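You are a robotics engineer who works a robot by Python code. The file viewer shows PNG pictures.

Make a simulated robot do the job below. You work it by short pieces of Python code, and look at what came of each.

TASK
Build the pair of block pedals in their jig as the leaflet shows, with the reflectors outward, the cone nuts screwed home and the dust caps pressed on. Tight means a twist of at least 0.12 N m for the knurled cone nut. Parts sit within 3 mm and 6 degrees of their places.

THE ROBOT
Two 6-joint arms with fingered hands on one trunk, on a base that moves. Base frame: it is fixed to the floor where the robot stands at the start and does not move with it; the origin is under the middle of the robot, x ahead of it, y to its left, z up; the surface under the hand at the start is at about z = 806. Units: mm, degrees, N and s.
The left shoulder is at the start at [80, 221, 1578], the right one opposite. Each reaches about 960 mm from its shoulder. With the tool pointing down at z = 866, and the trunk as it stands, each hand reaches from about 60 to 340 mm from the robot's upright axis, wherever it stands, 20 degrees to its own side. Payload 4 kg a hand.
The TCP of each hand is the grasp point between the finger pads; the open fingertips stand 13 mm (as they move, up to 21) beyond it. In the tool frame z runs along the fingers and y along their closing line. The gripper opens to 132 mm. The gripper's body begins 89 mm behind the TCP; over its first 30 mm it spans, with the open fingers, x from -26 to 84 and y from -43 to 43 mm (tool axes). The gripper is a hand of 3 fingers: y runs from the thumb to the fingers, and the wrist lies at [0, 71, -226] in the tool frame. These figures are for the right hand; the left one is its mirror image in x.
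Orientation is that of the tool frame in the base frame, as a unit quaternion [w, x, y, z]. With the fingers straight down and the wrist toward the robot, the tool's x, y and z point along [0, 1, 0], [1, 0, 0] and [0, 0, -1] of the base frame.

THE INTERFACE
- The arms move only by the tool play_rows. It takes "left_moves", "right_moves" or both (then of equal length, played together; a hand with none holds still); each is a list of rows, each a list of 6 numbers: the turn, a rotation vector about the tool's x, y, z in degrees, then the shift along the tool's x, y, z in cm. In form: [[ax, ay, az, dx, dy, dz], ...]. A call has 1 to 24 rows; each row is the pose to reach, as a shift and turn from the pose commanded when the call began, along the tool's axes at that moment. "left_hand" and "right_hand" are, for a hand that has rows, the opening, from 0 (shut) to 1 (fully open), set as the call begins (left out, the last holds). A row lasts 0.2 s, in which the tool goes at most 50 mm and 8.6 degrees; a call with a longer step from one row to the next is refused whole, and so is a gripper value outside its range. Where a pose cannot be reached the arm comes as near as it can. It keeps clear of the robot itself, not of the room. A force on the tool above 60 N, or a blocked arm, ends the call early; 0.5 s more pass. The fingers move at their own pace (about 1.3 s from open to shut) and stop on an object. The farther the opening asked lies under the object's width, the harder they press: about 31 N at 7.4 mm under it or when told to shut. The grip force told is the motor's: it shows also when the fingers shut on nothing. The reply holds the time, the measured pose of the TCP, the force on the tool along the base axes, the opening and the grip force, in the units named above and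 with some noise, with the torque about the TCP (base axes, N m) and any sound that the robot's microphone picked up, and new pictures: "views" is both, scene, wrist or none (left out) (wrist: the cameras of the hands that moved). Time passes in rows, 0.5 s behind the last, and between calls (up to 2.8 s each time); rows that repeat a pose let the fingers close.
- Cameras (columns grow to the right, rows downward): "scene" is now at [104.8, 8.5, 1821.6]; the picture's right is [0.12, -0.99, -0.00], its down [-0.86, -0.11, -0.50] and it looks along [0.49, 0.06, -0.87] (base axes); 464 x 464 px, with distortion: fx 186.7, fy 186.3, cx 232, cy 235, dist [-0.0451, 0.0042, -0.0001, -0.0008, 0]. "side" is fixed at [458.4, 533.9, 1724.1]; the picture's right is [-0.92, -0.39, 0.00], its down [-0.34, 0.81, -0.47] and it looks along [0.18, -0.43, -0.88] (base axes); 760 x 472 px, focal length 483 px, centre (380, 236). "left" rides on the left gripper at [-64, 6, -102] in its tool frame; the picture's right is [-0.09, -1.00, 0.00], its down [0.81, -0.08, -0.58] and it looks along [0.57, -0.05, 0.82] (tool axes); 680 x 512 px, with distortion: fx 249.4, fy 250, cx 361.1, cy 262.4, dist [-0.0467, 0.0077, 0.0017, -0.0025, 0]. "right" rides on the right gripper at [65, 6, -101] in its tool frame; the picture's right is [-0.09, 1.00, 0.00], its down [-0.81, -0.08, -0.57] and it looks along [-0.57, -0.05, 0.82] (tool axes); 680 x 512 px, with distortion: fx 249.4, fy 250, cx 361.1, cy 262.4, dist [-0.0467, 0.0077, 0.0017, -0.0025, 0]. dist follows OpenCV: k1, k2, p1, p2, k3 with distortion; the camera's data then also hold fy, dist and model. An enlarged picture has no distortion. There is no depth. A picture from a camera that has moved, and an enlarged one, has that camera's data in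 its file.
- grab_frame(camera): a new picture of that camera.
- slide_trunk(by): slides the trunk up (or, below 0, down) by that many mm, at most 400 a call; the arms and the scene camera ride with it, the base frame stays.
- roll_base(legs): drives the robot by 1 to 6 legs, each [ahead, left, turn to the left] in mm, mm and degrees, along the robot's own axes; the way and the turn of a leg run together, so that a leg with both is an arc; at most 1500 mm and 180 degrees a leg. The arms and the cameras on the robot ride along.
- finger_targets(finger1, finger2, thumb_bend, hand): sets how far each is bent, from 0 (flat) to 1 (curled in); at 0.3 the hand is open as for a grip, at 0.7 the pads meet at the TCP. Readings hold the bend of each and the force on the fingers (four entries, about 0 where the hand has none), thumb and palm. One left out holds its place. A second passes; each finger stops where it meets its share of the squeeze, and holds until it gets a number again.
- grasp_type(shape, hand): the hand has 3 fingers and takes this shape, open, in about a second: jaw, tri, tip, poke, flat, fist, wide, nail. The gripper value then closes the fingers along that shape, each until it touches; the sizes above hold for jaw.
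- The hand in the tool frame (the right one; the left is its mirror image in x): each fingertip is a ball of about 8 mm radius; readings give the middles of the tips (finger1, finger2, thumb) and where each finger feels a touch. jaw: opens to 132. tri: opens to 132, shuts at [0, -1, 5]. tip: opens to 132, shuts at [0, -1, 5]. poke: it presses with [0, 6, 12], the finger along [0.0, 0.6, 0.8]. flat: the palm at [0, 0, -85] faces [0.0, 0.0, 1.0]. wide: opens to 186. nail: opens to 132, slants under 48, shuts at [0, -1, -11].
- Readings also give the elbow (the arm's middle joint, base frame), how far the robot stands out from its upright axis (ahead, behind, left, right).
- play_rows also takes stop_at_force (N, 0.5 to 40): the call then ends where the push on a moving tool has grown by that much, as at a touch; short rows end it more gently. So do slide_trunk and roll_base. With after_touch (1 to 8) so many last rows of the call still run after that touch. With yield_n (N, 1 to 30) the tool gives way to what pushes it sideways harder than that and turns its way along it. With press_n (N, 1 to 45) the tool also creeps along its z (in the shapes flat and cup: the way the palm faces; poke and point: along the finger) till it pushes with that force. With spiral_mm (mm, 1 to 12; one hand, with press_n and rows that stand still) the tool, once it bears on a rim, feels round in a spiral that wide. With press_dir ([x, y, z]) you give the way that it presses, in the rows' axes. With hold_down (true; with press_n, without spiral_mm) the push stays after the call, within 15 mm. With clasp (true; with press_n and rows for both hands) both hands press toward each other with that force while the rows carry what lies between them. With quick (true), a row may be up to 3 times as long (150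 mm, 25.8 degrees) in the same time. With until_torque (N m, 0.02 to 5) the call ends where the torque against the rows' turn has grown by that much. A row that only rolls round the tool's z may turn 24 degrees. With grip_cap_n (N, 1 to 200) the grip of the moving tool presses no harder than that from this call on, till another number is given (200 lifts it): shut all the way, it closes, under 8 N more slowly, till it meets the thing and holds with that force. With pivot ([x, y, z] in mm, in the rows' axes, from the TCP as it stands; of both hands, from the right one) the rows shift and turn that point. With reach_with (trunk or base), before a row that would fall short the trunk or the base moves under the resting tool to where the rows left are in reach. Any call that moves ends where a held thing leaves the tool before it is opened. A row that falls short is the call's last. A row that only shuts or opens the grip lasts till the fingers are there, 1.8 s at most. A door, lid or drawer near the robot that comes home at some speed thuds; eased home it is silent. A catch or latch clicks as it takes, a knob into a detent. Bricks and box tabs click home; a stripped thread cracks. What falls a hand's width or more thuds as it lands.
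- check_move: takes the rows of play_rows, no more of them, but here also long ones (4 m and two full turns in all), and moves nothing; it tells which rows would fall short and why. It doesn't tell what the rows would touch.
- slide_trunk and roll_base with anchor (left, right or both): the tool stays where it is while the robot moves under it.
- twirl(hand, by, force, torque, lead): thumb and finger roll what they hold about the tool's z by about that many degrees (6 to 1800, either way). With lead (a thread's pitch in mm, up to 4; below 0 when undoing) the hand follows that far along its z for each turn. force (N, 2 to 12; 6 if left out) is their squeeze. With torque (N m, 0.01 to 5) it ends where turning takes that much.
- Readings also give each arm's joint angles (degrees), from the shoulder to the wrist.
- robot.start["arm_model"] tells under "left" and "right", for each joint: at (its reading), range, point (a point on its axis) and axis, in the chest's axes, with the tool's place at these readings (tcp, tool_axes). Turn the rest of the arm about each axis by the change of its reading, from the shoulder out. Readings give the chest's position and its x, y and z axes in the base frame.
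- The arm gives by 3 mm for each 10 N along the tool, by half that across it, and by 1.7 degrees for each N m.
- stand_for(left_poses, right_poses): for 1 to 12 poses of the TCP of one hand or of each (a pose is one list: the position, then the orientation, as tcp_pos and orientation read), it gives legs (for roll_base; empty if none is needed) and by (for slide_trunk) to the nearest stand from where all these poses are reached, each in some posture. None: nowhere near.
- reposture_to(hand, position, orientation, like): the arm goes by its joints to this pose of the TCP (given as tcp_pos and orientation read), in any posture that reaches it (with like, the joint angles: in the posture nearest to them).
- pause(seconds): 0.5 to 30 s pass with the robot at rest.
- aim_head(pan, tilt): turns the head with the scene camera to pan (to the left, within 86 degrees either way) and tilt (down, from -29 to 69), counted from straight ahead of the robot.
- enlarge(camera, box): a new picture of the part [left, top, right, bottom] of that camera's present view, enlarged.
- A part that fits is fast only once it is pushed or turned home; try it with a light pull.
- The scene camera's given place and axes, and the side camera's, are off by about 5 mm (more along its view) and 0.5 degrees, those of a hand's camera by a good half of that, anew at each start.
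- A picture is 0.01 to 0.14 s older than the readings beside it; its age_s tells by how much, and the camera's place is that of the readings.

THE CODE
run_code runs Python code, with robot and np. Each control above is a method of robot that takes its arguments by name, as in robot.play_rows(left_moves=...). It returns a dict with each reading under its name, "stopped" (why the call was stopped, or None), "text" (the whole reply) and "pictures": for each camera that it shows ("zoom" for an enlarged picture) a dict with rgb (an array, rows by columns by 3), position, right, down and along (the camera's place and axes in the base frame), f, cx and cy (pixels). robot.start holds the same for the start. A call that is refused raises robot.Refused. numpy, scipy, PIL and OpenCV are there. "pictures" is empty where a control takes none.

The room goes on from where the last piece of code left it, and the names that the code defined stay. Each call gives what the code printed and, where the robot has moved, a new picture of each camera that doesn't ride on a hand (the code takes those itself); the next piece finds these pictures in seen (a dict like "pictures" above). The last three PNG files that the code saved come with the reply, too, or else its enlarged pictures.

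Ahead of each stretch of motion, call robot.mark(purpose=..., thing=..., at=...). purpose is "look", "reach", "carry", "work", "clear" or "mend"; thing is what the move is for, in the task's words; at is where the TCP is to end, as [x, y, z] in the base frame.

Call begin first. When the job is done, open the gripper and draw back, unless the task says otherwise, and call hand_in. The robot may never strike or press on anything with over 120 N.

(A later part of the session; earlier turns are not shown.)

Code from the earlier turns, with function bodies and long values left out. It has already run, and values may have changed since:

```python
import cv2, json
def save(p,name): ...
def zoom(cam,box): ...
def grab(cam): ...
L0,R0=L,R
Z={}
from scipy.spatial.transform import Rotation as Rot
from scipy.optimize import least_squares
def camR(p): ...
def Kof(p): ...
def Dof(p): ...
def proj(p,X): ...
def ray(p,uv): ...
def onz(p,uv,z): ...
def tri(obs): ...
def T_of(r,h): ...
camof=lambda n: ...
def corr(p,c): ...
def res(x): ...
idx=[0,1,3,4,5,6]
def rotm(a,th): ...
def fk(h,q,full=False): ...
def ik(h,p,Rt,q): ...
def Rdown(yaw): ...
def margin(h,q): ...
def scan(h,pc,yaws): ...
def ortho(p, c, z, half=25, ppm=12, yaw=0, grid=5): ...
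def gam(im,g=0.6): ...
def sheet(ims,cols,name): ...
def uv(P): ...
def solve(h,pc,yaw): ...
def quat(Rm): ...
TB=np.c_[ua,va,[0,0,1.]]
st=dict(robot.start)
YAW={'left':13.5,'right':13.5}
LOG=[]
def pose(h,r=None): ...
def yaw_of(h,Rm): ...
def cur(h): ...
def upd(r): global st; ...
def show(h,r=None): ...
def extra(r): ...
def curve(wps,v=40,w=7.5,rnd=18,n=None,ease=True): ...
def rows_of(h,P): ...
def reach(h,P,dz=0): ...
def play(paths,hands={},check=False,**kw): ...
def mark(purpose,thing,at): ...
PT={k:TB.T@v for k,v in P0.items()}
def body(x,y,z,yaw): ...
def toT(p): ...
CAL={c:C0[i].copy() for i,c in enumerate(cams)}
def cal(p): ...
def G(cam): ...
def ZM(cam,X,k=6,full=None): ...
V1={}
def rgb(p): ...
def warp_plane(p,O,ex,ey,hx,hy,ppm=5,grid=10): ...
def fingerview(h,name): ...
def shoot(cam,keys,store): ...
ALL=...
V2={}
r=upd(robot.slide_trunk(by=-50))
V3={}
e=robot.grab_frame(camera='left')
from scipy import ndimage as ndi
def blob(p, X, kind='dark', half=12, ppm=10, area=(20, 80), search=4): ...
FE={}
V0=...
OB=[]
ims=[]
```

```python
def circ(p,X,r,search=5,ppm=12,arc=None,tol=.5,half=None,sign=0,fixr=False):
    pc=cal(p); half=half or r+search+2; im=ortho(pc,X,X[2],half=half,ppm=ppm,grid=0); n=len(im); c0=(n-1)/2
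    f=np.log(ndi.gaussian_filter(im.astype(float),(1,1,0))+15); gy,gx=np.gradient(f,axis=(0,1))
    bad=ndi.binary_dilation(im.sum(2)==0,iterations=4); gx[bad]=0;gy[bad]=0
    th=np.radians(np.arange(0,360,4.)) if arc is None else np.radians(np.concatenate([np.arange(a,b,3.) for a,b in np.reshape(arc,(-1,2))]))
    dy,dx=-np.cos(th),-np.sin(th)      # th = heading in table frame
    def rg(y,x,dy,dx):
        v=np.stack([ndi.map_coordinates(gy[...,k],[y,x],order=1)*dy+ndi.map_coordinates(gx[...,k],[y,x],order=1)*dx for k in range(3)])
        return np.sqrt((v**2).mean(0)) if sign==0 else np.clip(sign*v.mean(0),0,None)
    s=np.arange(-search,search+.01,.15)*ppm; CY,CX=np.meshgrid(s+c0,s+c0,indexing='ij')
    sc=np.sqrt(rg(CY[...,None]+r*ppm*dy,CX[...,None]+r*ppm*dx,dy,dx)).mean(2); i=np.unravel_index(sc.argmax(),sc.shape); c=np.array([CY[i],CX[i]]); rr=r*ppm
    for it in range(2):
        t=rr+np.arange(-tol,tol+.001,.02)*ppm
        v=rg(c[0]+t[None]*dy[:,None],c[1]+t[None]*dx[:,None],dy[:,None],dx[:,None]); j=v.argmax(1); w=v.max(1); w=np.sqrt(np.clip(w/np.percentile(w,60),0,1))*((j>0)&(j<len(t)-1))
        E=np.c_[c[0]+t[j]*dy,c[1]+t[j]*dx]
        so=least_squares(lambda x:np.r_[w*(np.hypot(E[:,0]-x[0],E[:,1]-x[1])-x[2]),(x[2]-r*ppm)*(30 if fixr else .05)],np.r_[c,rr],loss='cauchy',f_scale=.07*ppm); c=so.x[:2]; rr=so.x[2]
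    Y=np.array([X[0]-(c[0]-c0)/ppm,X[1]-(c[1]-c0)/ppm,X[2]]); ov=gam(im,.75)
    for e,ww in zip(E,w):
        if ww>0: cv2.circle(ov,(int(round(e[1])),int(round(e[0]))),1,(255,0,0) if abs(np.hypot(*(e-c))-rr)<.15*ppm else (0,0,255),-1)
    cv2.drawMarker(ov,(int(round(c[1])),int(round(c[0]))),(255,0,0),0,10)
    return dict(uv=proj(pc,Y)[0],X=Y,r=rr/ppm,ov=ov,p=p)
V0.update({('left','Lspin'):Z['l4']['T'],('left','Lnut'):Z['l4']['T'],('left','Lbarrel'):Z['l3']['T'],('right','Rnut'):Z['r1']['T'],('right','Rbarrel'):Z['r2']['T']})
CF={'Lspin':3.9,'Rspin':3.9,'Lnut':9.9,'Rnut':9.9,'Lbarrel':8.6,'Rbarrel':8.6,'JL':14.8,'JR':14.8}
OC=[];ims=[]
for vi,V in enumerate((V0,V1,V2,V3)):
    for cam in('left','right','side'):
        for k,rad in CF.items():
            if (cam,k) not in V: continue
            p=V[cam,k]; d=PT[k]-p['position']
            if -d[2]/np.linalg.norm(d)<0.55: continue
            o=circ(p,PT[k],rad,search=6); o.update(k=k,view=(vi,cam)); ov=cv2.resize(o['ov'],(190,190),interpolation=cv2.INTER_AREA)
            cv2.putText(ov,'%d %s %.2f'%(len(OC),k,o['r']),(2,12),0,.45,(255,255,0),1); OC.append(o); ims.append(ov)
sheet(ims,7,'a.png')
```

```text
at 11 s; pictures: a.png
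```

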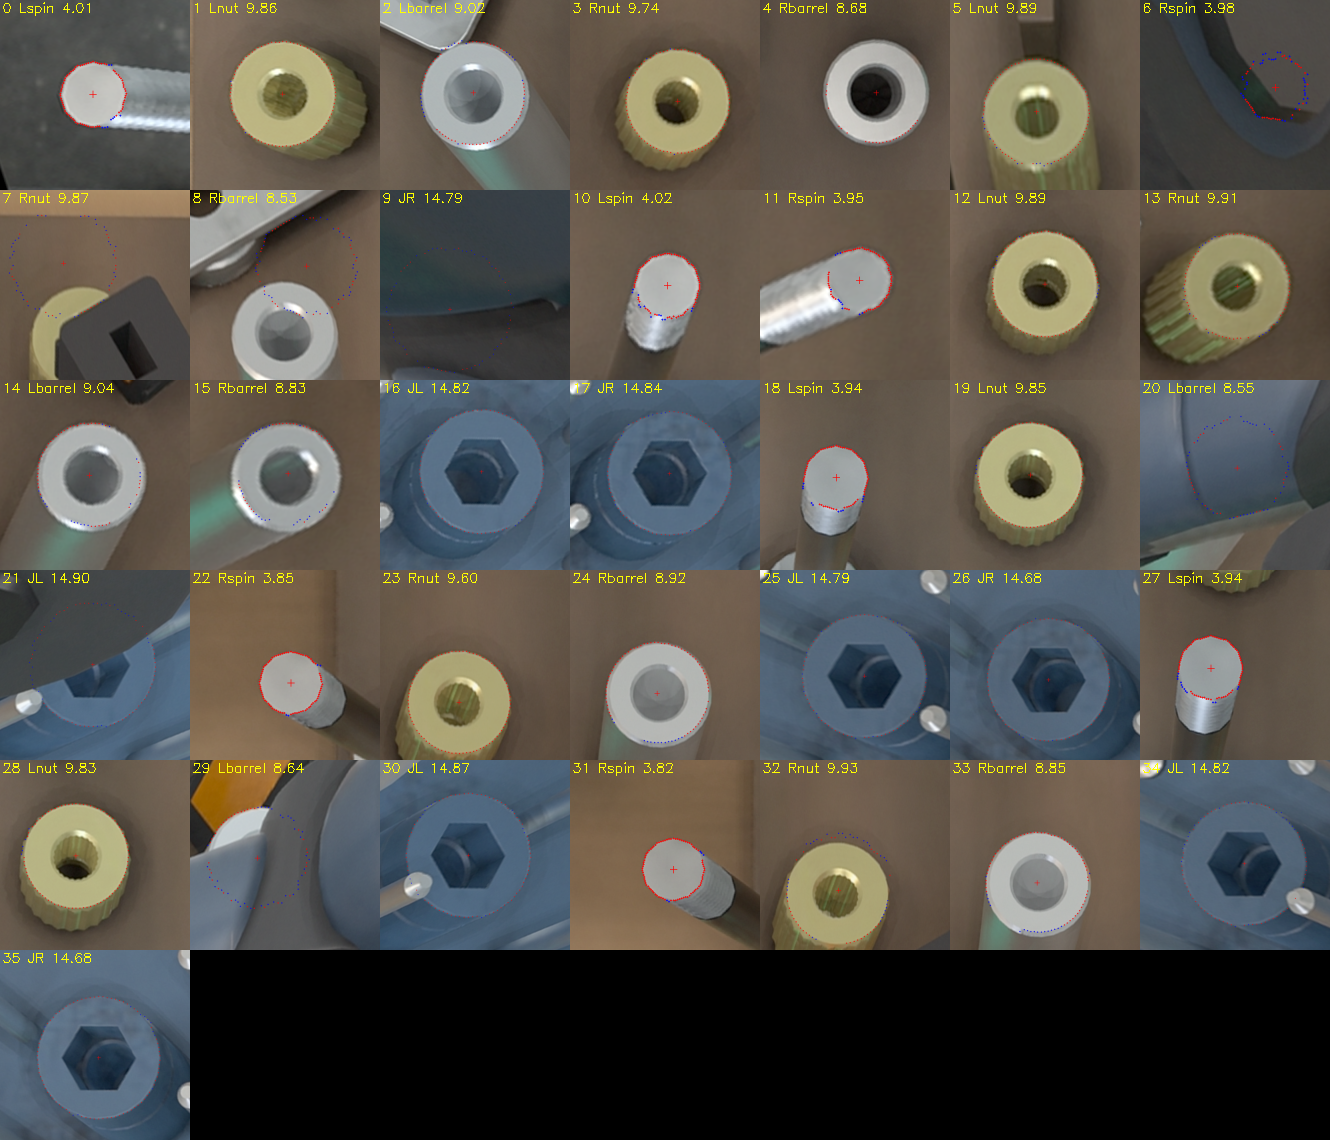

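```python
OBS=[o for i,o in enumerate(OB) if i!=26]+[o for i,o in enumerate(OC) if i not in(6,7,8,9,11,20,21,29,32)]
for k,n,uv_ in[('Lbar1','l3',(144,224)),('Lbar2','l3',(65,398)),('Lblk1','l1',(312,403)),('Lbar1','d1',(252,110)),('Lbar2','d1',(155,154)),('Lblk1','d1',(314,59)),('Rblk1','r1',(431,300)),('Rblk1','d2',(380,96)),('Rblk2','r1',(578,451)),('Rblk2','d2',(343,27)),('Rspin','d2',(441,286))]:
    OBS.append(dict(k=k,p=Z[n]['T'],uv=np.array(uv_,float),view=(0 if camof(n)!='side' else 1,camof(n)),s=2.5))
def pj(p,X):
    c=camR(p)@(X-p['position']); return np.array([p['f']*c[0]/c[2]+p['cx'],p.get('fy',p['f'])*c[1]/c[2]+p['cy']])
LEVEL=[('LringA','LringB'),('LringA','RringA'),('RringA','RringB'),('Lnut','Rnut'),('Lbarrel','Rbarrel'),('Lspin','Rspin'),('Linner','Rinner'),('Louter','Router'),('JL','JR'),('Lslot1','Louter'),('Lslot2','Louter'),('Rslot1','Router'),('Rslot2','Router'),('Lblk1','Rblk1'),('Rblk1','Rblk2'),('Lbar1','Lbar2')]
def bundle(OBS,vs=(.15,.02),verbose=True,extra_res=None):
    ks=sorted({o['k'] for o in OBS}); vw=sorted({o['view'] for o in OBS if o['view'][1]!='side'},key=str); cs=['left','right','side']
    pre=[(camR(o['p']),np.array(o['p']['position']),Kof(o['p'])) for o in OBS]
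    def res(x,detail=False):
        C=x[:18].reshape(3,6); D=x[18:18+6*len(vw)].reshape(-1,6); X=x[18+6*len(vw):].reshape(-1,3); out=[]
        RR={}
        for o,(M,pos,K) in zip(OBS,pre):
            v=o['view']
            if v not in RR:
                c=C[cs.index(v[1])]+(D[vw.index(v)] if v in vw else 0); RR[v]=(c,Rot.from_rotvec(np.radians(c[3:])).as_matrix())
            c,Rc=RR[v]; cc=Rc@(M@(X[ks.index(o['k'])]-pos)-c[:3])
            e=np.array([K[0,0]*cc[0]/cc[2]+K[0,2],K[1,1]*cc[1]/cc[2]+K[1,2]])-o['uv']
            out+=list(e*cc[2]/K[0,0]/(0.12*o.get('s',1)*(1.5 if v[1]=='side' else 1)))
        if detail: return np.reshape(out,(-1,2))
        for i in range(3):
            s=0.55 if i<2 else 1
            out+=list(C[i,:3]/(s*np.array([3,3,6])))+list(C[i,3:]/(0.35*s))
        out+=list((D/np.repeat(vs,3)).ravel())
        for a,b in LEVEL:
            if a in ks and b in ks: out.append((X[ks.index(a),2]-X[ks.index(b),2])/.1)
        for k,Xk in zip(ks,X): out+=list((Xk-PT[k])/50)
        if extra_res: out+=list(extra_res(C,{k:x for k,x in zip(ks,X)}))
        return np.array(out)
    x0=np.r_[np.concatenate([CAL[c] for c in cs]),np.zeros(6*len(vw)),np.concatenate([PT[k] for k in ks])]
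    s=least_squares(res,x0,loss='soft_l1',f_scale=1.5,max_nfev=40); x=s.x
    cov=np.linalg.inv(s.jac.T@s.jac); sd=np.sqrt(np.diag(cov))
    for i,c in enumerate(cs): CAL[c]=x[6*i:6*i+6].copy(); print(c,CAL[c],'+-',sd[6*i:6*i+6])
    X=x[18+6*len(vw):].reshape(-1,3)
    for k,Xk,e in zip(ks,X,sd[18+6*len(vw):].reshape(-1,3)):
        PT[k]=Xk.copy()
        if verbose: print(k,Xk,e)
    e=res(x,True); print('cost',s.cost,'rms',np.sqrt((e**2).mean()),[(i,OBS[i]['k'],OBS[i]['view'],e[i].round(1).tolist()) for i in np.argsort(-np.hypot(*e.T))[:6]])
    D=x[18:18+6*len(vw)].reshape(-1,6); print('view dev',np.abs(D).max(0))
    return {v:d for v,d in zip(vw,D)}
D=bundle(OBS)
for v in D: print(v,D[v])
```

```text
left [ 1.72 -2.05 -3.8   0.01  0.24 -0.17] +- [0.34 1.48 2.1  0.05 0.05 0.05]
right [-0.61  4.77 -9.06 -0.05  0.34  0.18] +- [0.39 1.56 2.18 0.06 0.07 0.05]
side [ 1.85 -0.48 -2.08 -0.21  0.28 -0.11] +- [1.25 1.64 2.29 0.08 0.07 0.04]
JL [671.51 240.79 829.77] [0.22 0.31 2.63]
JR [670.64 100.76 829.75] [0.18 0.25 2.63]
Lbar1 [730.15 464.67 870.53] [0.62 0.48 2.71]
Lbar2 [753.91 512.77 870.53] [0.74 0.64 2.71]
Lbarrel [685.11 439.37 857.71] [0.28 0.24 2.61]
Lblk1 [730.56 419.29 859.35] [0.55 0.33 2.69]
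Linner [742.38 489.38 814.36] [0.32 0.23 2.63]
Lnut [640.23 528.81 820.83] [0.25 0.24 2.63]
Louter [650.7  367.06 809.93] [0.23 0.21 2.62]
LringA [582.01 400.73 810.82] [0.18 0.21 2.62]
LringB [781.42 409.8  810.85] [0.35 0.23 2.62]
Lslot1 [675.82 376.99 809.93] [0.26 0.21 2.62]
Lslot2 [625.57 357.12 809.92] [0.2  0.21 2.62]
Lspin [580.33 539.04 905.26] [0.23 0.24 2.58]
Rbarrel [658.11 -75.41 857.72] [0.2  0.19 2.61]
Rblk1 [ 708.26 -140.43  859.35] [0.4  0.5  2.69]
Rblk2 [ 761.27 -177.29  859.35] [0.6  0.59 2.7 ]
Rinner [733.94 -50.49 814.36] [0.29 0.23 2.63]
Rnut [ 758.05 -134.48  820.84] [0.3  0.28 2.63]
Router [ 627.72 -139.29  809.94] [0.18 0.22 2.62]
RringA [ 644.22 -204.9   810.83] [0.23 0.33 2.62]
RringB [ 697.63 -194.3   810.84] [0.26 0.33 2.62]
Rslot1 [ 614.21 -115.91  809.95] [0.17 0.2  2.62]
Rslot2 [ 641.24 -162.63  809.95] [0.2  0.25 2.62]
Rspin [576.95   4.24 905.23] [0.21 0.29 2.58]
cost 64.35950932730675 rms 0.7437607238009128 [(np.int64(71), 'Rblk2', (1, 'side'), [1.6, 2.8]), (np.int64(65), 'Lbar1', (1, 'side'), [1.2, 2.9]), (np.int64(66), 'Lbar2', (1, 'side'), [2.1, 2.3]), (np.int64(72), 'Rspin', (1, 'side'), [1.2, -2.1]), (np.int64(44), 'Lbarrel', (1, 'side'), [-0.5, -2.3]), (np.int64(45), 'Rbarrel', (1, 'side'), [0.9, 2.0])]
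view dev [0.76 0.49 0.17 0.02 0.06 0.01]
(0, 'left') [ 0.29 -0.09  0.17 -0.   -0.01 -0.01]
(0, 'right') [-0.09 -0.3  -0.01 -0.01  0.01 -0.  ]
(1, 'left') [ 0.24  0.09 -0.04  0.02 -0.06  0.  ]
(2, 'left') [-0.12 -0.07 -0.04 -0.02  0.01  0.01]
(2, 'right') [-0.04  0.49 -0.07  0.02  0.    0.  ]
(3, 'left') [-0.76  0.06 -0.07  0.    0.03 -0.  ]
(3, 'right') [ 0.12 -0.04  0.08 -0.01 -0.01  0.  ]
at 11 s; pictures: none, as the robot has not moved
```

```python
print([V3[k]['position'] for k in V3 if k[0]=='left'][::4], G('left')['position'])
MREL={h:[] for h in('left','right')}
def note_rel(h,f,r=None):
    p,Rm=pose(h,r); MREL[h].append((Rm.T@(f['position']-p),camR(f)@Rm))
for h in('left','right'):
    note_rel(h,toT(L0 if h=='left' else R0),robot.start); note_rel(h,V1[h,'Rnut'],LOG[2]); note_rel(h,V2[h,'full'],LOG[3]); note_rel(h,V3[h,'full'],LOG[4])
    print(np.array([m[0] for m in MREL[h]]))
def rel(h):
    t=np.mean([m[0] for m in MREL[h]],0); u,_,vt=np.linalg.svd(np.mean([m[1] for m in MREL[h]],0)); return t,u@vt
def tool_from(f):
    t,M=rel(f['cam']); Rm=camR(f).T@M; return np.array(f['position'])-Rm@t,Rm
def tipviews(h,ppm=14,half=13):
    f=G(h); p,Rm=tool_from(f); ims=[];info=[]
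    for t in st[h+'_fingertips']:
        X=p+Rm@np.array(t); z=cal(ZM(h,X,k=5,full=f)); d=X-z['position']; d/=np.linalg.norm(d); ex=Rm[:,1]-d*(d@Rm[:,1]); ex/=np.linalg.norm(ex); ey=np.cross(d,ex)*(1 if h=='right' else -1)
        im=gam(warp_plane(z,X,ex,ey,half,half,ppm=ppm,grid=2)); n=len(im); cv2.circle(im,(n//2,n//2),int(8.5*ppm),(255,255,0),1); ims.append(im); info.append((X,ex,ey))
    return ims,info
a,_=tipviews('left'); b,_=tipviews('right'); sheet(a+b,3,'a.png')
```

```text
[array([ 524.34,  547.22, 1063.3 ]), array([ 524.34,  547.22, 1063.3 ]), array([ 524.34,  547.22, 1063.3 ]), array([ 524.34,  547.22, 1063.3 ])] [ 524.34  547.22 1063.3 ]
[[ -62.3     6.61 -102.42]
 [ -63.09    6.85 -100.03]
 [ -63.11    7.39 -102.54]
 [ -64.57    6.19 -101.88]]
[[  64.75    4.65 -102.62]
 [  65.25    6.41 -100.82]
 [  65.48    7.97 -101.04]
 [  65.47    6.36 -102.03]]
at 11 s; pictures: a.png
```

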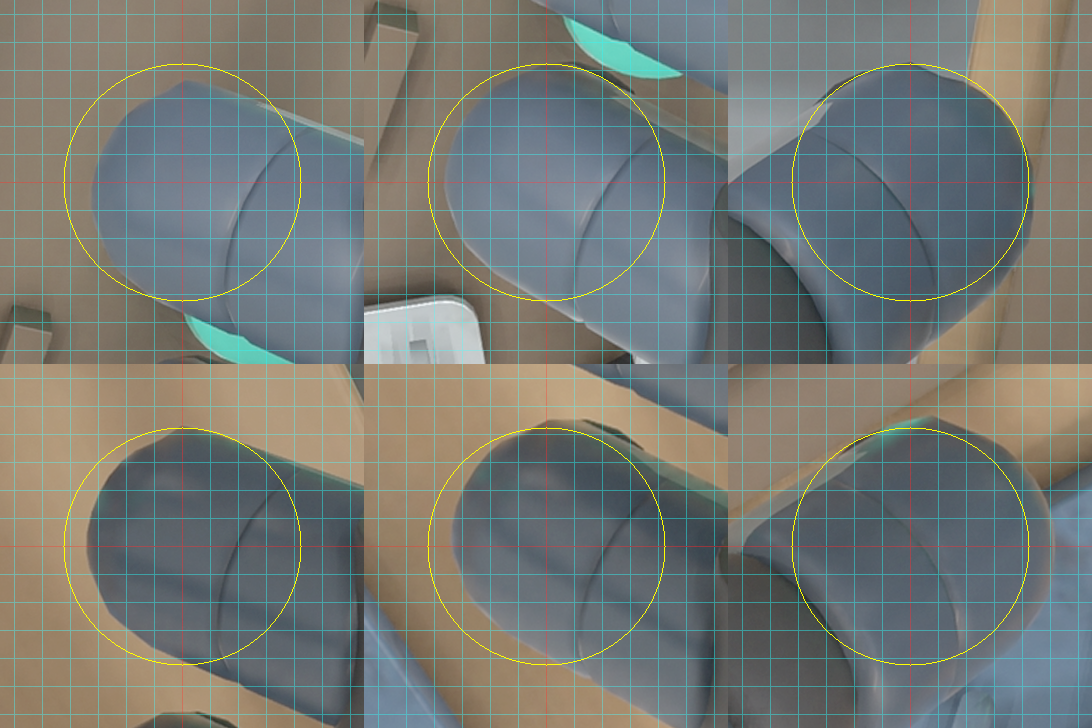

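```python
def sideview(p,X,hx=16,hy=22,ppm=10,grid=2):
    pc=cal(p); d=np.array(X)-pc['position']; d[2]=0; d/=np.linalg.norm(d); ex=np.array([d[1],-d[0],0])
    return gam(warp_plane(pc,X,ex,np.array([0,0,-1.]),hx,hy,ppm,grid)),np.degrees(np.arctan2(d[1],d[0]))
cL=np.r_[PT['Lspin'][:2],830]; cR=np.r_[PT['Rspin'][:2],830]
zl=ZM('left',cL); zr=ZM('right',cR); sL=ZM('side',cL); sR=ZM('side',cR)
views=[(Z['l4']['T'],cL),(V1['left','Lspin'],cL),(zl,cL),(sL,cL),(sR,cR),(zr,cR),(V1['right','Rspin'],cR),(V2['right','Rspin'],cR)]
ims=[]
for p,c in views:
    o=circ(p,c,9,search=5); d=o['X']-cal(p)['position']; t=((c-o['X'])[:2]@d[:2])/(d[:2]@d[:2]); print(o['r'],'z of collar',830+t*d[2])
    ims.append(gam(ortho(cal(p),c,824,half=16,ppm=10,grid=0),.55))
sheet(ims,4,'a.png')
sheet([gam(ortho(cal(V3[h,k]),PT[k],PT[k][2],half=6,ppm=40,grid=2),.9) for h,k in(('left','Lspin'),('right','Rspin'))],2,'b.png')
```

```text
8.973674612116382 z of collar 829.4731991225383
9.001659598449942 z of collar 828.4787022602815
8.964273199332899 z of collar 829.2937705601266
9.05603775778303 z of collar 829.6022393308534
9.048946647273185 z of collar 828.4598725549876
8.960448262099069 z of collar 829.4875171266232
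9.0044547709545 z of collar 830.7551561393767
8.93021737605405 z of collar 826.7441748463381
at 11 s; pictures: a.png, b.png
```

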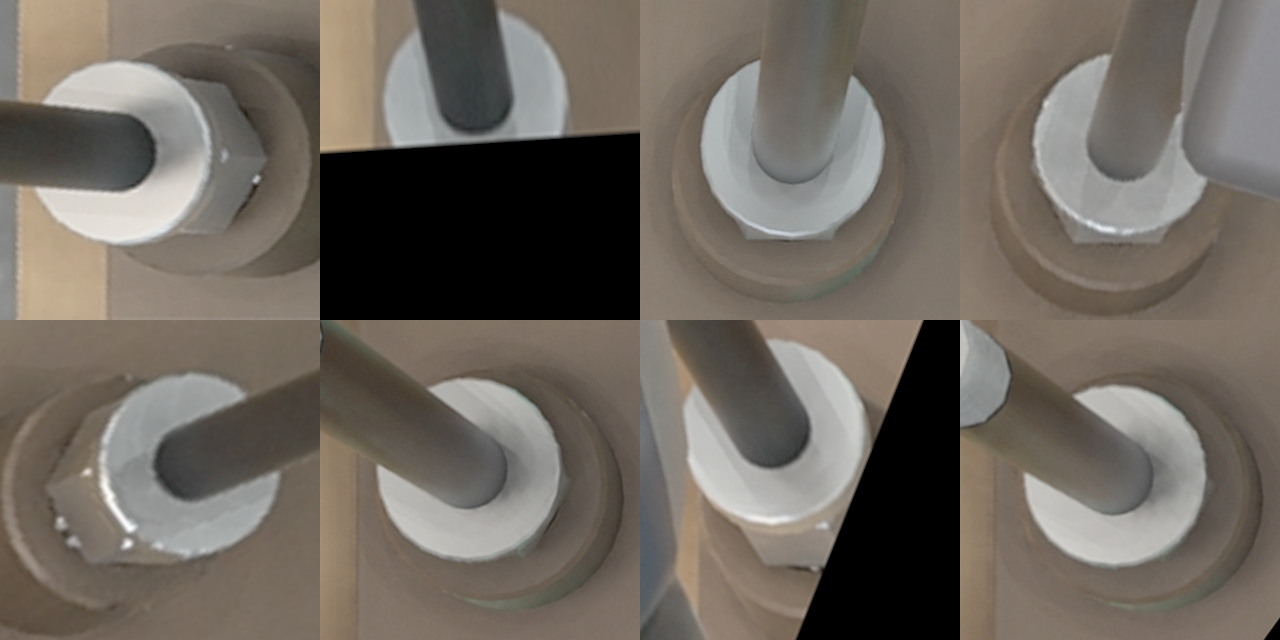

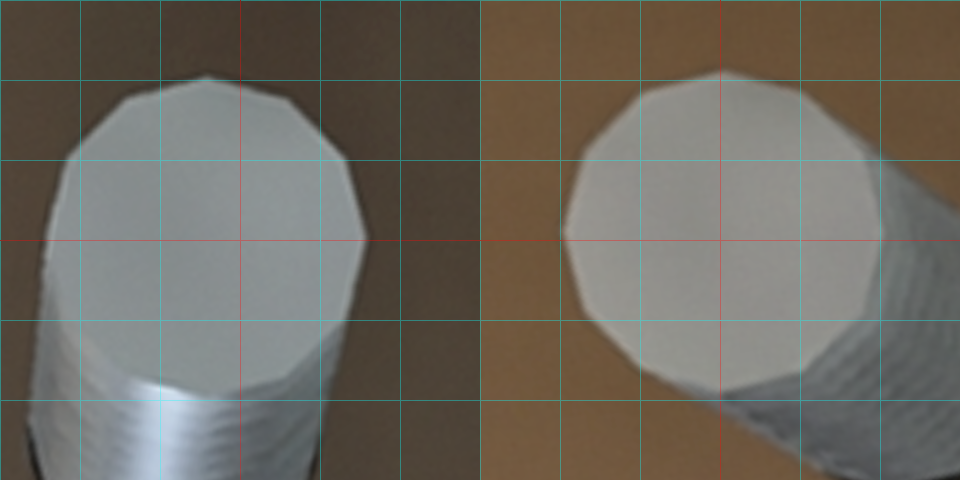

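```python
NOM={'left':np.array([-64.,6,-102]),'right':np.array([65.,6,-101])}
def rel(h):
    t=np.mean([m[0] for m in MREL[h]],0); t=np.clip(t,NOM[h]-.5,NOM[h]+.5); u,_,vt=np.linalg.svd(np.mean([m[1] for m in MREL[h]],0)); return t,u@vt
POSE={};FULL={}
def rawpose(h,r):
    p,Rm=T_of(r,h); return TB.T@p,TB.T@Rm
def sync(h,learn=True):
    f=G(h); FULL[h]=f
    if learn and len(MREL[h])<40:
        p,Rm=rawpose(h,st); MREL[h].append((Rm.T@(f['position']-p),camR(f)@Rm))
    POSE[h]=tool_from(f); YAW[h]=yaw_of(h,POSE[h][1])
def pose(h,r=None): return rawpose(h,r) if r is not None else POSE[h]
def show(h,r=None):
    r=r or st; p,Rm=POSE[h]
    print(h,p,'yaw %.2f'%yaw_of(h,Rm),'tilt',np.degrees(Rm[:2,2]),'F',(TB.T@np.array(r[h+'_wrist_force'])).round(1),'T',TB.T@np.array(r[h+'_wrist_torque']),'gap',r[h+'_finger_gap'],'grip',r[h+'_grasp_force'],'ff',r[h+'_finger forces'],'\n   tips',r[h+'_fingertips'],'q',np.array(r[h+'_joint angles'])[idx].round().tolist(),'chest z',r['chest position'][2],'stopped:',r.get('stopped'))
def extra(r):
    keys=[k for k in robot.start if k not in('text','pictures','arm_model','stopped')]
    for l in r['text'].split('\n'):
        if l.split(':')[0] not in keys and 'joints allow' not in l: print('  >>',l)
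def play(paths,hands={},check=False,quiet=False,**kw):
    n=max(len(P) for P in paths.values()); a={}
    for h,P in paths.items():
        P=np.array(list(P)+[P[-1]]*(n-len(P))); a[h+'_moves']=rows_of(h,P)
    if check:
        for h,P in paths.items(): print(h,len(P),reach(h,P))
        print(robot.check_move(**a)['text'].split('fingertips')[0]); return
    for h,o in hands.items(): a[h+'_hand']=float(o)
    r=upd(robot.play_rows(**a,**kw))
    for h,P in paths.items():
        if not r['stopped']: YAW[h]=P[-1][3]
        sync(h)
        if not quiet: show(h); print('   miss',cur(h)-P[-1])
    extra(r); return r
def hold(hs,hands={},n=3,**kw):
    a={h+'_moves':[[0]*6]*n for h in hs}
    for h,o in hands.items(): a[h+'_hand']=float(o)
    r=upd(robot.play_rows(**a,**kw))
    for h in hs: sync(h); show(h)
    extra(r); return r
for h in('left','right'): sync(h,False)
def tcp_for(X,yaw,off): return np.r_[np.array(X,float)-Rdown(yaw)@np.array(off,float),yaw]
gL=tcp_for([*PT['Lspin'][:2],868],-120.2,[-6,.3,4.7]); gR=tcp_for([*PT['Rspin'][:2],868],179.8,[6,.3,4.7])
up=lambda g,d:np.array(g)+[0,0,d,0]
pl=curve([cur('left'),up(gL,55),gL],v=22,n=8); pr=curve([cur('right'),up(gR,45),gR],v=22,n=8)
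mark('reach','spindles',gL)
r=play({'left':pl,'right':pr})
def inhand(h,X): p,Rm=POSE[h]; return Rm.T@(np.array(X)-p)
ims=[]
for h,k in(('left','Lspin'),('right','Rspin')):
    z=ZM(h,PT[k],k=4); o=circ(z,PT[k],3.93,search=4); print(k,o['X']-PT[k],o['r'],'in hand',inhand(h,o['X'])); ims.append(rgb(ZM(h,np.r_[PT[k][:2],868],k=2.5)))
sheet(ims,2,'a.png')
```

```text
left [584.67 535.09 872.34] yaw -120.14 tilt [-0.16 -0.08] F [-0.  -0.4 -0.7] T [ 0.04 -0.   -0.02] gap 34.7 grip 0.0 ff [0.0, 0.1, 0.1, 0.1, 0.0, 0.1] 
   tips [[-12.0, 23.7, 5.3], [12.1, 24.4, 4.1], [0.1, -24.9, 4.4]] q [21.0, -15.0, 102.0, -29.0, -57.0, -132.0] chest z 1528.3 stopped: None
   miss [-1.   -1.19 -0.36  0.06]
right [577.32  11.09 873.97] yaw 179.77 tilt [0.09 0.14] F [ 0.2 -0.3  0.9] T [ 0.   -0.02  0.01] gap 31.9 grip 0.0 ff [0.0, 0.0, 0.0, 0.0, 0.0, 0.0] 
   tips [[11.2, 24.1, 5.6], [-12.7, 24.0, 5.1], [0.3, -26.1, 3.9]] q [-20.0, -22.0, 107.0, -17.0, -48.0, -153.0] chest z 1528.3 stopped: None
   miss [ 0.05  0.85  1.27 -0.03]
Lspin [-0.59  0.81  0.  ] 3.9537360335770217 in hand [ -6.71  -1.55 -32.91]
Rspin [0.3  0.14 0.  ] 3.9686932888423194 in hand [  6.64  -0.01 -31.28]
at 13 s; pictures: scene, side, a.png
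```

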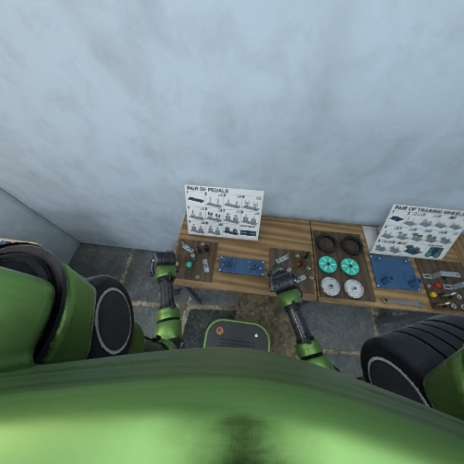

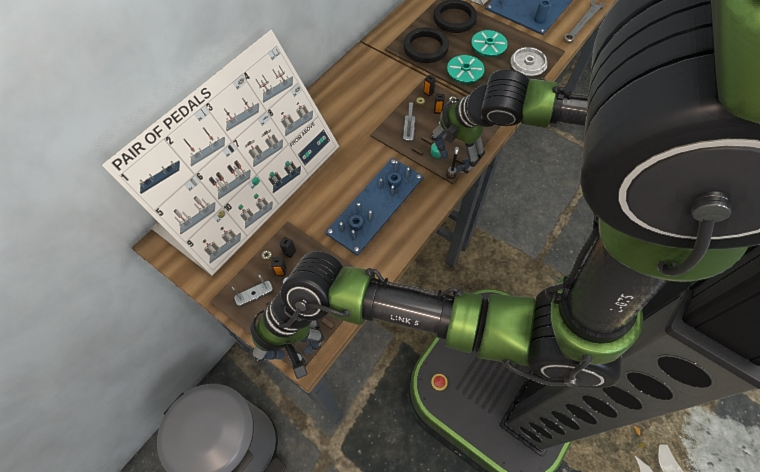

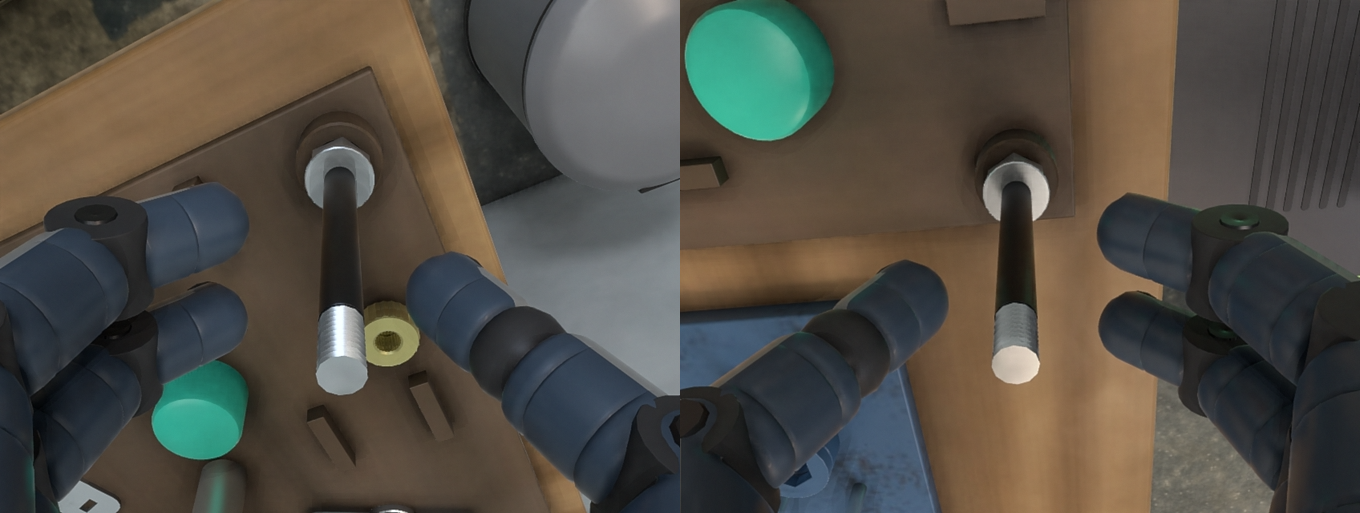

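```python
for h,k in(('left','Lspin'),('right','Rspin')):
    o=circ(ZM(h,PT[k]),PT[k],3.93,search=4); o.update(k=k,view=(4,h)); OBS.append(o)
def rawplay(moves,hands={},**kw):
    a={h+'_moves':[[float(x) for x in r] for r in m] for h,m in moves.items()}
    for h,o in hands.items(): a[h+'_hand']=float(o)
    r=upd(robot.play_rows(**a,**kw))
    for h in moves: sync(h); show(h)
    extra(r); return r
mark('reach','spindles',gL)
r=rawplay({'left':[[0,0,0,-.05,-.19,0]]*5,'right':[[0,0,0,.04,-.03,0]]*5},hands={'left':0,'right':0},grip_cap_n=14)
ims=[]
for h,k in(('left','Lspin'),('right','Rspin')):
    z=ZM(h,PT[k],k=4); o=circ(z,PT[k],3.93,search=5); print(k,o['X']-PT[k],o['r'],'in hand',inhand(h,o['X'])); ims.append(rgb(ZM(h,np.r_[PT[k][:2],868],k=3)))
sheet(ims,2,'a.png')
```

```text
left [585.42 537.29 871.72] yaw -120.00 tilt [-0.18 -0.15] F [ 0.1 -0.3  0.2] T [ 0.02  0.04 -0.02] gap 1.6 grip 13.8 ff [10.0, 0.1, 0.1, 0.1, 11.6, 0.1] 
   tips [[-11.9, 7.9, 5.3], [13.0, 0.3, 1.1], [0.0, -7.9, 2.2]] q [22.0, -15.0, 102.0, -29.0, -57.0, -132.0] chest z 1528.3 stopped: None
right [577.22  11.07 873.4 ] yaw 179.76 tilt [0.03 0.09] F [ 0.1 -0.3 -0.2] T [-0.    0.02  0.01] gap 0.0 grip 14.1 ff [10.1, 0.1, 0.1, 0.1, 12.4, 0.0] 
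   tips [[12.4, 7.8, 6.3], [-12.5, 0.2, 1.4], [0.1, -6.4, 2.7]] q [-20.0, -22.0, 107.0, -17.0, -48.0, -153.0] chest z 1528.3 stopped: None
  >> left_mean force: [-0.06, 0.02, 0.15]
  >> left_touch: [[-8.8, 2.4, 4.0], -, [-1.3, -2.5, 2.4]]
  >> right_mean force: [-0.23, -0.06, -0.18]
  >> right_touch: [[8.9, 3.8, 5.3], -, [1.3, -2.0, 3.1]]
Lspin [-2.76  0.16  0.  ] 3.9555511156254646 in hand [ -7.8    2.39 -33.51]
Rspin [-2.88  0.36  0.  ] 4.07711170124328 in hand [  6.43   3.1  -31.84]
at 15 s; pictures: scene, side, a.png
```

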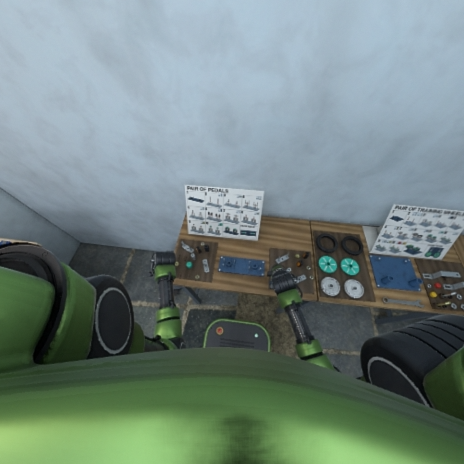

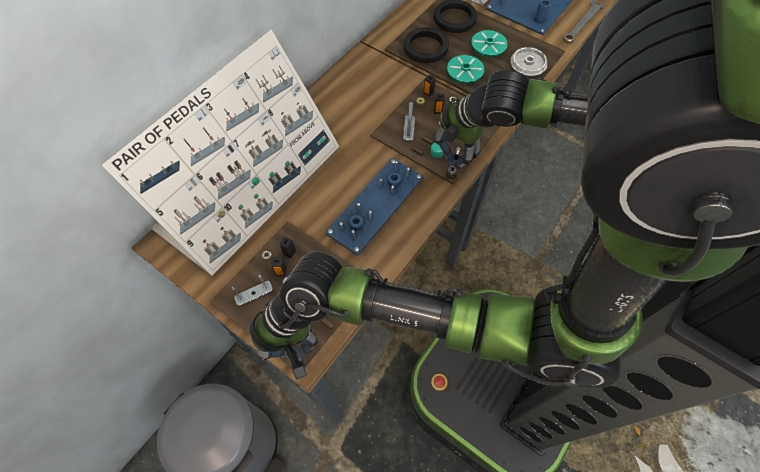

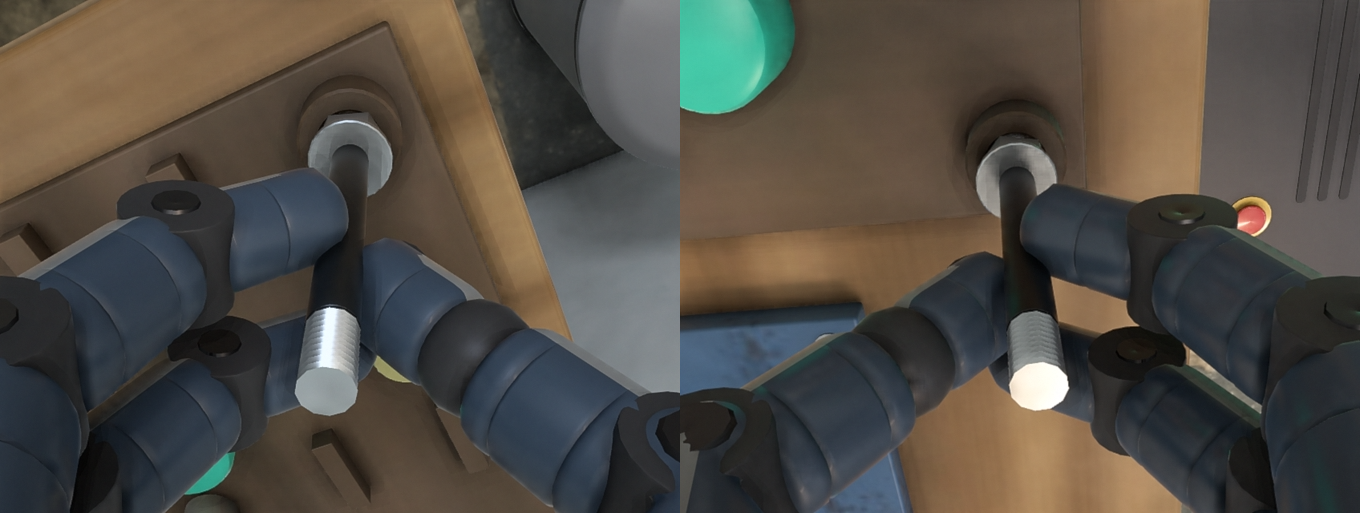

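```python
c=cur('left'); hv=tcp_for([*PT['JL'][:2],897],-180.3,[-6,0,4.7])
pl=curve([c,up(c,52),up(hv,24),hv],v=34,rnd=26)
print(reach('left',pl))
mark('carry','left spindle',up(hv,-26))
r=play({'left':pl})
z=ZM('left',PT['JL']+[0,0,20],k=3.5); save(z,'a.png')
save(ZM('side',PT['JL']+[0,0,20]),'b.png')
```

```text
38/5 36/5 34/5 34/5 33/5 32/5 30/5 28/5 26/5 24/5 20/5 19/5 20/5
left [671.26 234.87 899.84] yaw -180.22 tilt [-0.04  0.04] F [ 0.2 -0.1 -0.7] T [-0.03  0.02 -0.01] gap 0.2 grip 14.1 ff [10.4, 0.0, 0.0, 0.0, 12.4, 0.0] 
   tips [[-12.3, 7.0, 6.0], [13.0, 0.3, 1.1], [0.1, -8.3, 2.9]] q [-24.0, -6.0, 98.0, -18.0, -56.0, -151.0] chest z 1528.6 stopped: None
   miss [-0.22  0.07 -1.86  0.08]
  >> left_touch: [[-7.6, 3.6, 5.2], -, [-2.0, -3.3, 3.0]]
  >> right_touch: [[8.8, 2.8, 4.8], -, [2.7, -3.9, 3.3]]
at 19 s; pictures: scene, side, a.png, b.png
```

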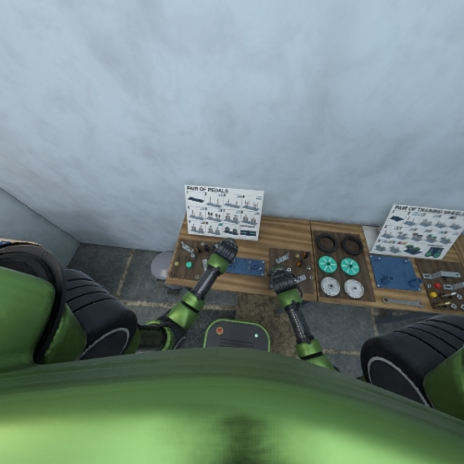

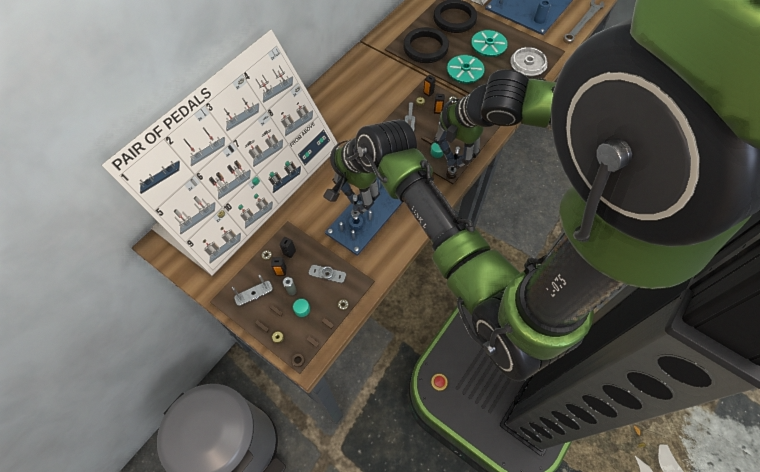

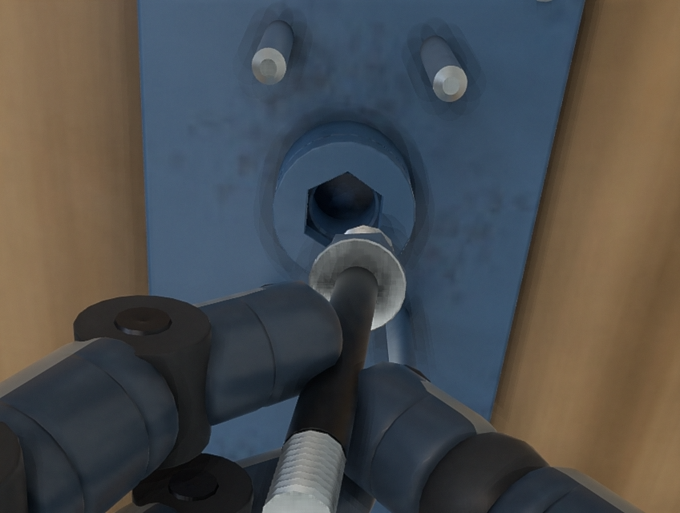

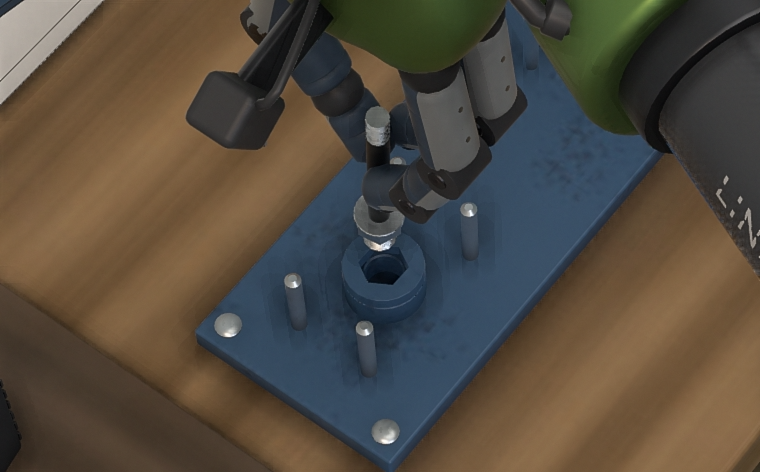

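```python
def m_circle(r,z,c=(0,0),n=48,vis=None):
    def f(cam):
        a=np.linspace(0,2*np.pi,n,endpoint=False); X=np.c_[c[0]+r*np.cos(a),c[1]+r*np.sin(a),np.full(n,z)]; T=np.c_[-np.sin(a),np.cos(a),0*a]
        if vis:
            s=((cam[:2]-X[:,:2])*(X[:,:2]-c)).sum(1); k=s>0 if vis=='near' else s<0; X,T=X[k],T[k]
        return X,T
    return f
def m_seg(a,b,step=1.,trim=.6,normal=None):
    a,b=np.array(a,float),np.array(b,float); L=np.linalg.norm(b-a); t=(b-a)/L; s=np.linspace(trim,L-trim,max(2,int(L/step)))
    def f(cam):
        if normal is not None and np.dot(cam-a,normal)<0: return np.zeros((0,3)),np.zeros((0,3))
        return a+s[:,None]*t,np.tile(t,(len(s),1))
    return f
def m_poly(P,z,**k): return [m_seg([*P[i],z],[*P[(i+1)%len(P)],z],**k) for i in range(len(P))]
def m_rect(c,hx,hy,z,**k): return m_poly([(c[0]+a*hx,c[1]+b*hy) for a,b in((1,1),(-1,1),(-1,-1),(1,-1))],z,**k)
def m_cyl(r,z0,z1,c=(0,0),step=1.5):
    def f(cam):
        d=cam[:2]-c; D=np.linalg.norm(d); a0=np.arctan2(d[1],d[0]); da=np.arccos(min(1,r/D)); zz=np.arange(z0,z1,step); X=[]
        for a in(a0+da,a0-da): X.append(np.c_[np.full(len(zz),c[0]+r*np.cos(a)),np.full(len(zz),c[1]+r*np.sin(a)),zz])
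        X=np.vstack(X); return X,np.tile([0,0,1.],(len(X),1))
    return f
def ngon(r,n,a0=0): return [(r*np.cos(np.radians(a0+360*i/n)),r*np.sin(np.radians(a0+360*i/n))) for i in range(n)]
def finger_balls(h):
    p,Rm=POSE[h]; B=[]
    for i,t in enumerate(st[h+'_fingertips']):
        s=1 if i<2 else -1; t=np.array(t,float); d1=np.array([0,s*.85,-.52]); d2=np.array([0,s*.45,-.89]) if i<2 else np.array([0,-.7,-.7])
        if i==2: d1=np.array([0,-.72,-.69])
        B+=[t+d1*k for k in(0,5,10,15,20)]+[t+d1*20+d2*k for k in(6,12,18,24,30)]
    return p+np.array(B)@Rm.T
def pjs(p,X):
    c=(X-p['position'])@camR(p).T; return np.c_[p['f']*c[:,0]/c[:,2]+p['cx'],p.get('fy',p['f'])*c[:,1]/c[:,2]+p['cy']]
def Rof(x): return Rot.from_rotvec([x[3],x[4],0],degrees=True).as_matrix()@Rot.from_rotvec([0,0,x[5]],degrees=True).as_matrix()
def fitmodel(model,x0,pics,prior=(5,5,5,10,10,20),ranges=(1.5,1.,.6,.4,.3),hands=(),occl=None,docal=True,rad=9.3):
    # x = position, tilt about u and v (deg), yaw (deg); ranges in mm
    x=np.array(x0,float); x0=x.copy(); PC=[cal(p) if docal else p for p in pics]; GR=[]
    for p in PC:
        f=np.log(ndi.gaussian_filter(np.asarray(p['rgb'],float),(1.1,1.1,0))+20); GR.append(np.gradient(f,axis=(0,1)))
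    B=np.vstack([finger_balls(h) for h in hands]) if hands else None
    for rg in ranges:
        data=[]; Rm=Rof(x)
        for p,(gy,gx) in zip(PC,GR):
            camp=Rm.T@(p['position']-x[:3]); S=[m(camp) for m in model]; X=np.vstack([s[0] for s in S]); T=np.vstack([s[1] for s in S]); Xw=X@Rm.T+x[:3]
            ok=np.ones(len(X),bool)
            if occl: ok&=~occl(X,camp)
            if B is not None:
                d=Xw-p['position']; L=np.linalg.norm(d,axis=1); d/=L[:,None]; t=np.minimum(d@(B-p['position']).T,L[:,None])
                ok&=(np.linalg.norm(p['position']+d[:,None]*t[...,None]-B[None],axis=2)>rad).all(1)
            u=pjs(p,Xw); tt=pjs(p,Xw+T@Rm.T*.1)-u; nn=np.c_[-tt[:,1],tt[:,0]]/(np.linalg.norm(tt,axis=1)[:,None]+1e-9)
            H,W=gx.shape[:2]; ok&=(u[:,0]>5)&(u[:,0]<W-6)&(u[:,1]>5)&(u[:,1]<H-6); X,u,nn,Xw=X[ok],u[ok],nn[ok],Xw[ok]
            if not len(X): data.append(None); continue
            sc=p['f']/np.mean((Xw-p['position'])@p['along']); R_=max(rg*sc,2.); s=np.arange(-R_,R_+.01,.25)
            yy=u[:,1,None]+s*nn[:,1,None]; xx=u[:,0,None]+s*nn[:,0,None]
            v=np.sqrt(sum((ndi.map_coordinates(gx[...,k],[yy,xx],order=1)*nn[:,0,None]+ndi.map_coordinates(gy[...,k],[yy,xx],order=1)*nn[:,1,None])**2 for k in range(3)))
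            j=(v*np.exp(-.5*(s/R_)**2)).argmax(1); 
            for _ in range(4):
                jl=np.clip(j-1,0,len(s)-1); jr=np.clip(j+1,0,len(s)-1); a=np.arange(len(j)); j=np.where(v[a,jl]>v[a,j],jl,np.where(v[a,jr]>v[a,j],jr,j))
            w=v[np.arange(len(j)),j]; w=np.sqrt(np.clip(w/.06,0,1))*((j>0)&(j<len(s)-1))*(w>.012)
            data.append((X,u+s[j,None]*nn,nn,w,sc))
        def res(x,det=False):
            Rm=Rof(x); out=[]
            for p,d in zip(PC,data):
                if d is None: out.append(np.zeros(0)); continue
                X,e,nn,w,sc=d; out.append(((pjs(p,X@Rm.T+x[:3])-e)*nn).sum(1)*w/max(.6,.25*rg*sc))
            return out if det else np.concatenate(out)
        for it in range(6):
            r0=res(x); wt=1/(1+r0**2); J=np.stack([(res(x+np.eye(6)[k]*1e-3)-r0)/1e-3 for k in range(6)],1); Pm=np.diag(1/np.array(prior,float)**2)*4
            Hs=J.T@(J*wt[:,None])+Pm; x=x-np.linalg.solve(Hs,J.T@(wt*r0)+Pm@(x-x0))
    sd=2*np.sqrt(np.diag(np.linalg.inv(Hs))); ovs=[]; rs=res(x,True)
    for p,d,r_ in zip(PC,data,rs):
        ov=gam(rgb(p),.75).copy()
        if d is not None:
            u=pjs(p,d[0]@Rof(x).T+x[:3])
            for a,w,e in zip(u,d[3],r_): cv2.circle(ov,(int(round(a[0])),int(round(a[1]))),1,(255,0,0) if(w>0 and abs(e)<1.5) else (0,255,255),-1)
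        ovs.append(ov)
    inl=[int(((np.abs(r_)<1.5)&(d[3]>0)).mean()*100) if d is not None else 0 for r_,d in zip(rs,data)]
    return dict(x=x,sd=sd,ov=ovs,inl=inl)
def occ_cyl(r,z0,z1,c=(0,0)):
    def f(X,cam):
        d=cam-X; t=np.linspace(0.002,.9,200)[None,:,None]; Pp=X[:,None]+d[:,None]*t*min(1,150/np.linalg.norm(cam))
        return ((np.hypot(Pp[...,0]-c[0],Pp[...,1]-c[1])<r)&(Pp[...,2]>z0)&(Pp[...,2]<z1)).any(1)
    return f
# spindle: origin at the collar's top
M_SP=[m_circle(9,0)]+m_poly(ngon(4,12),75.9,step=.4,trim=.3)+[m_cyl(3.95,2,60)]
zs=ZM('side',PT['JL']+[0,0,50]); zh=ZM('left',PT['JL']+[0,0,62],k=4)
sheet([rgb(zh),rgb(zs)],2,'a.png')
```

```text
at 19 s; pictures: a.png
```

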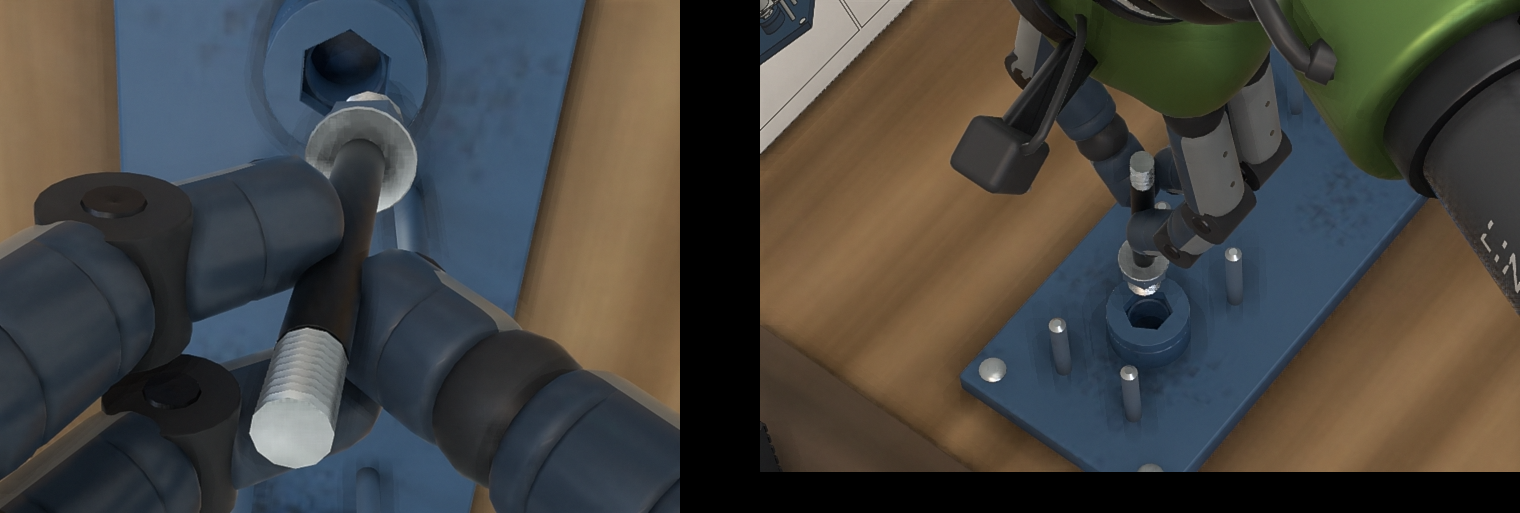

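```python
def init_spin(top,col):
    a=(top-col)/np.linalg.norm(top-col); return np.r_[col,np.degrees(-a[1]),np.degrees(a[0]),0]
top,e1=tri([(cal(zh),(292,432)),(cal(zs),(381,163))]); col,e2=tri([(cal(zh),(362,159)),(cal(zs),(383,259))]); print(top,col,e1,e2,np.linalg.norm(top-col))
def fit_spin(x0,pics,h):
    best=None
    for yw in(-12,-4,4,12):
        x=np.array(x0); x[5]+=yw; f=fitmodel(M_SP,x,pics,hands=[h],ranges=(1.2,.8,.5,.3,.2),prior=(3,3,3,5,5,10),rad=8.5); print(f['x'],f['inl'])
        if best is None or f['inl'][0]>best['inl'][0]: best=f
    return best
f=fit_spin(init_spin(top,col),[zh],'left'); print(f['sd'])
f2=fit_spin(init_spin(top,col),[zh,zs],'left'); print(f2['sd'])
# jig seat: origin at the socket's top
M_J=[m_circle(14.85,0,n=72)]+m_poly(ngon(8.95,6,30),0,step=.6)+[m_circle(1.5,15.4,c=(a*15.6,b*30),n=12) for a in(1,-1) for b in(1,-1)][:0]
zj=ZM('left',PT['JL'],k=5)
fj=fitmodel(M_J,[*PT['JL'],0,0,-.35],[zj],prior=(3,3,.1,.01,.01,2),hands=['left']); print(fj['x'],fj['sd'],fj['inl'],PT['JL'])
sheet([f['ov'][0],fj['ov'][0]],2,'a.png')
```

```text
[667.27 241.64 929.37] [675.42 237.27 854.18] [0.5936377689663188, 0.5936377689664816] [1.1018578720546404, 1.1018578720547034] 75.7528035108404
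[674.9  239.42 857.62  -4.22  -6.06 -20.12] [78]
[674.9  239.47 857.74  -4.26  -6.07   5.77] [78]
[674.88 239.44 857.67  -4.24  -6.06   8.11] [79]
[674.89 239.4  857.59  -4.22  -6.06   9.63] [78]
[0.05 0.12 0.27 0.1  0.04 1.98]
[675.16 238.41 854.75  -3.01  -6.32  -9.6 ] [58, 27]
[675.19 238.4  854.82  -3.06  -6.35  -4.09] [60, 24]
[675.16 238.38 854.73  -3.03  -6.32   2.54] [61, 28]
[675.17 238.43 854.84  -3.07  -6.33  14.88] [62, 29]
[0.05 0.09 0.18 0.08 0.05 3.27]
[672.49 242.28 829.77  -0.    -0.     0.54] [0.04 0.07 0.1  0.01 0.01 0.92] [25] [671.51 240.79 829.77]
at 19 s; pictures: a.png
```

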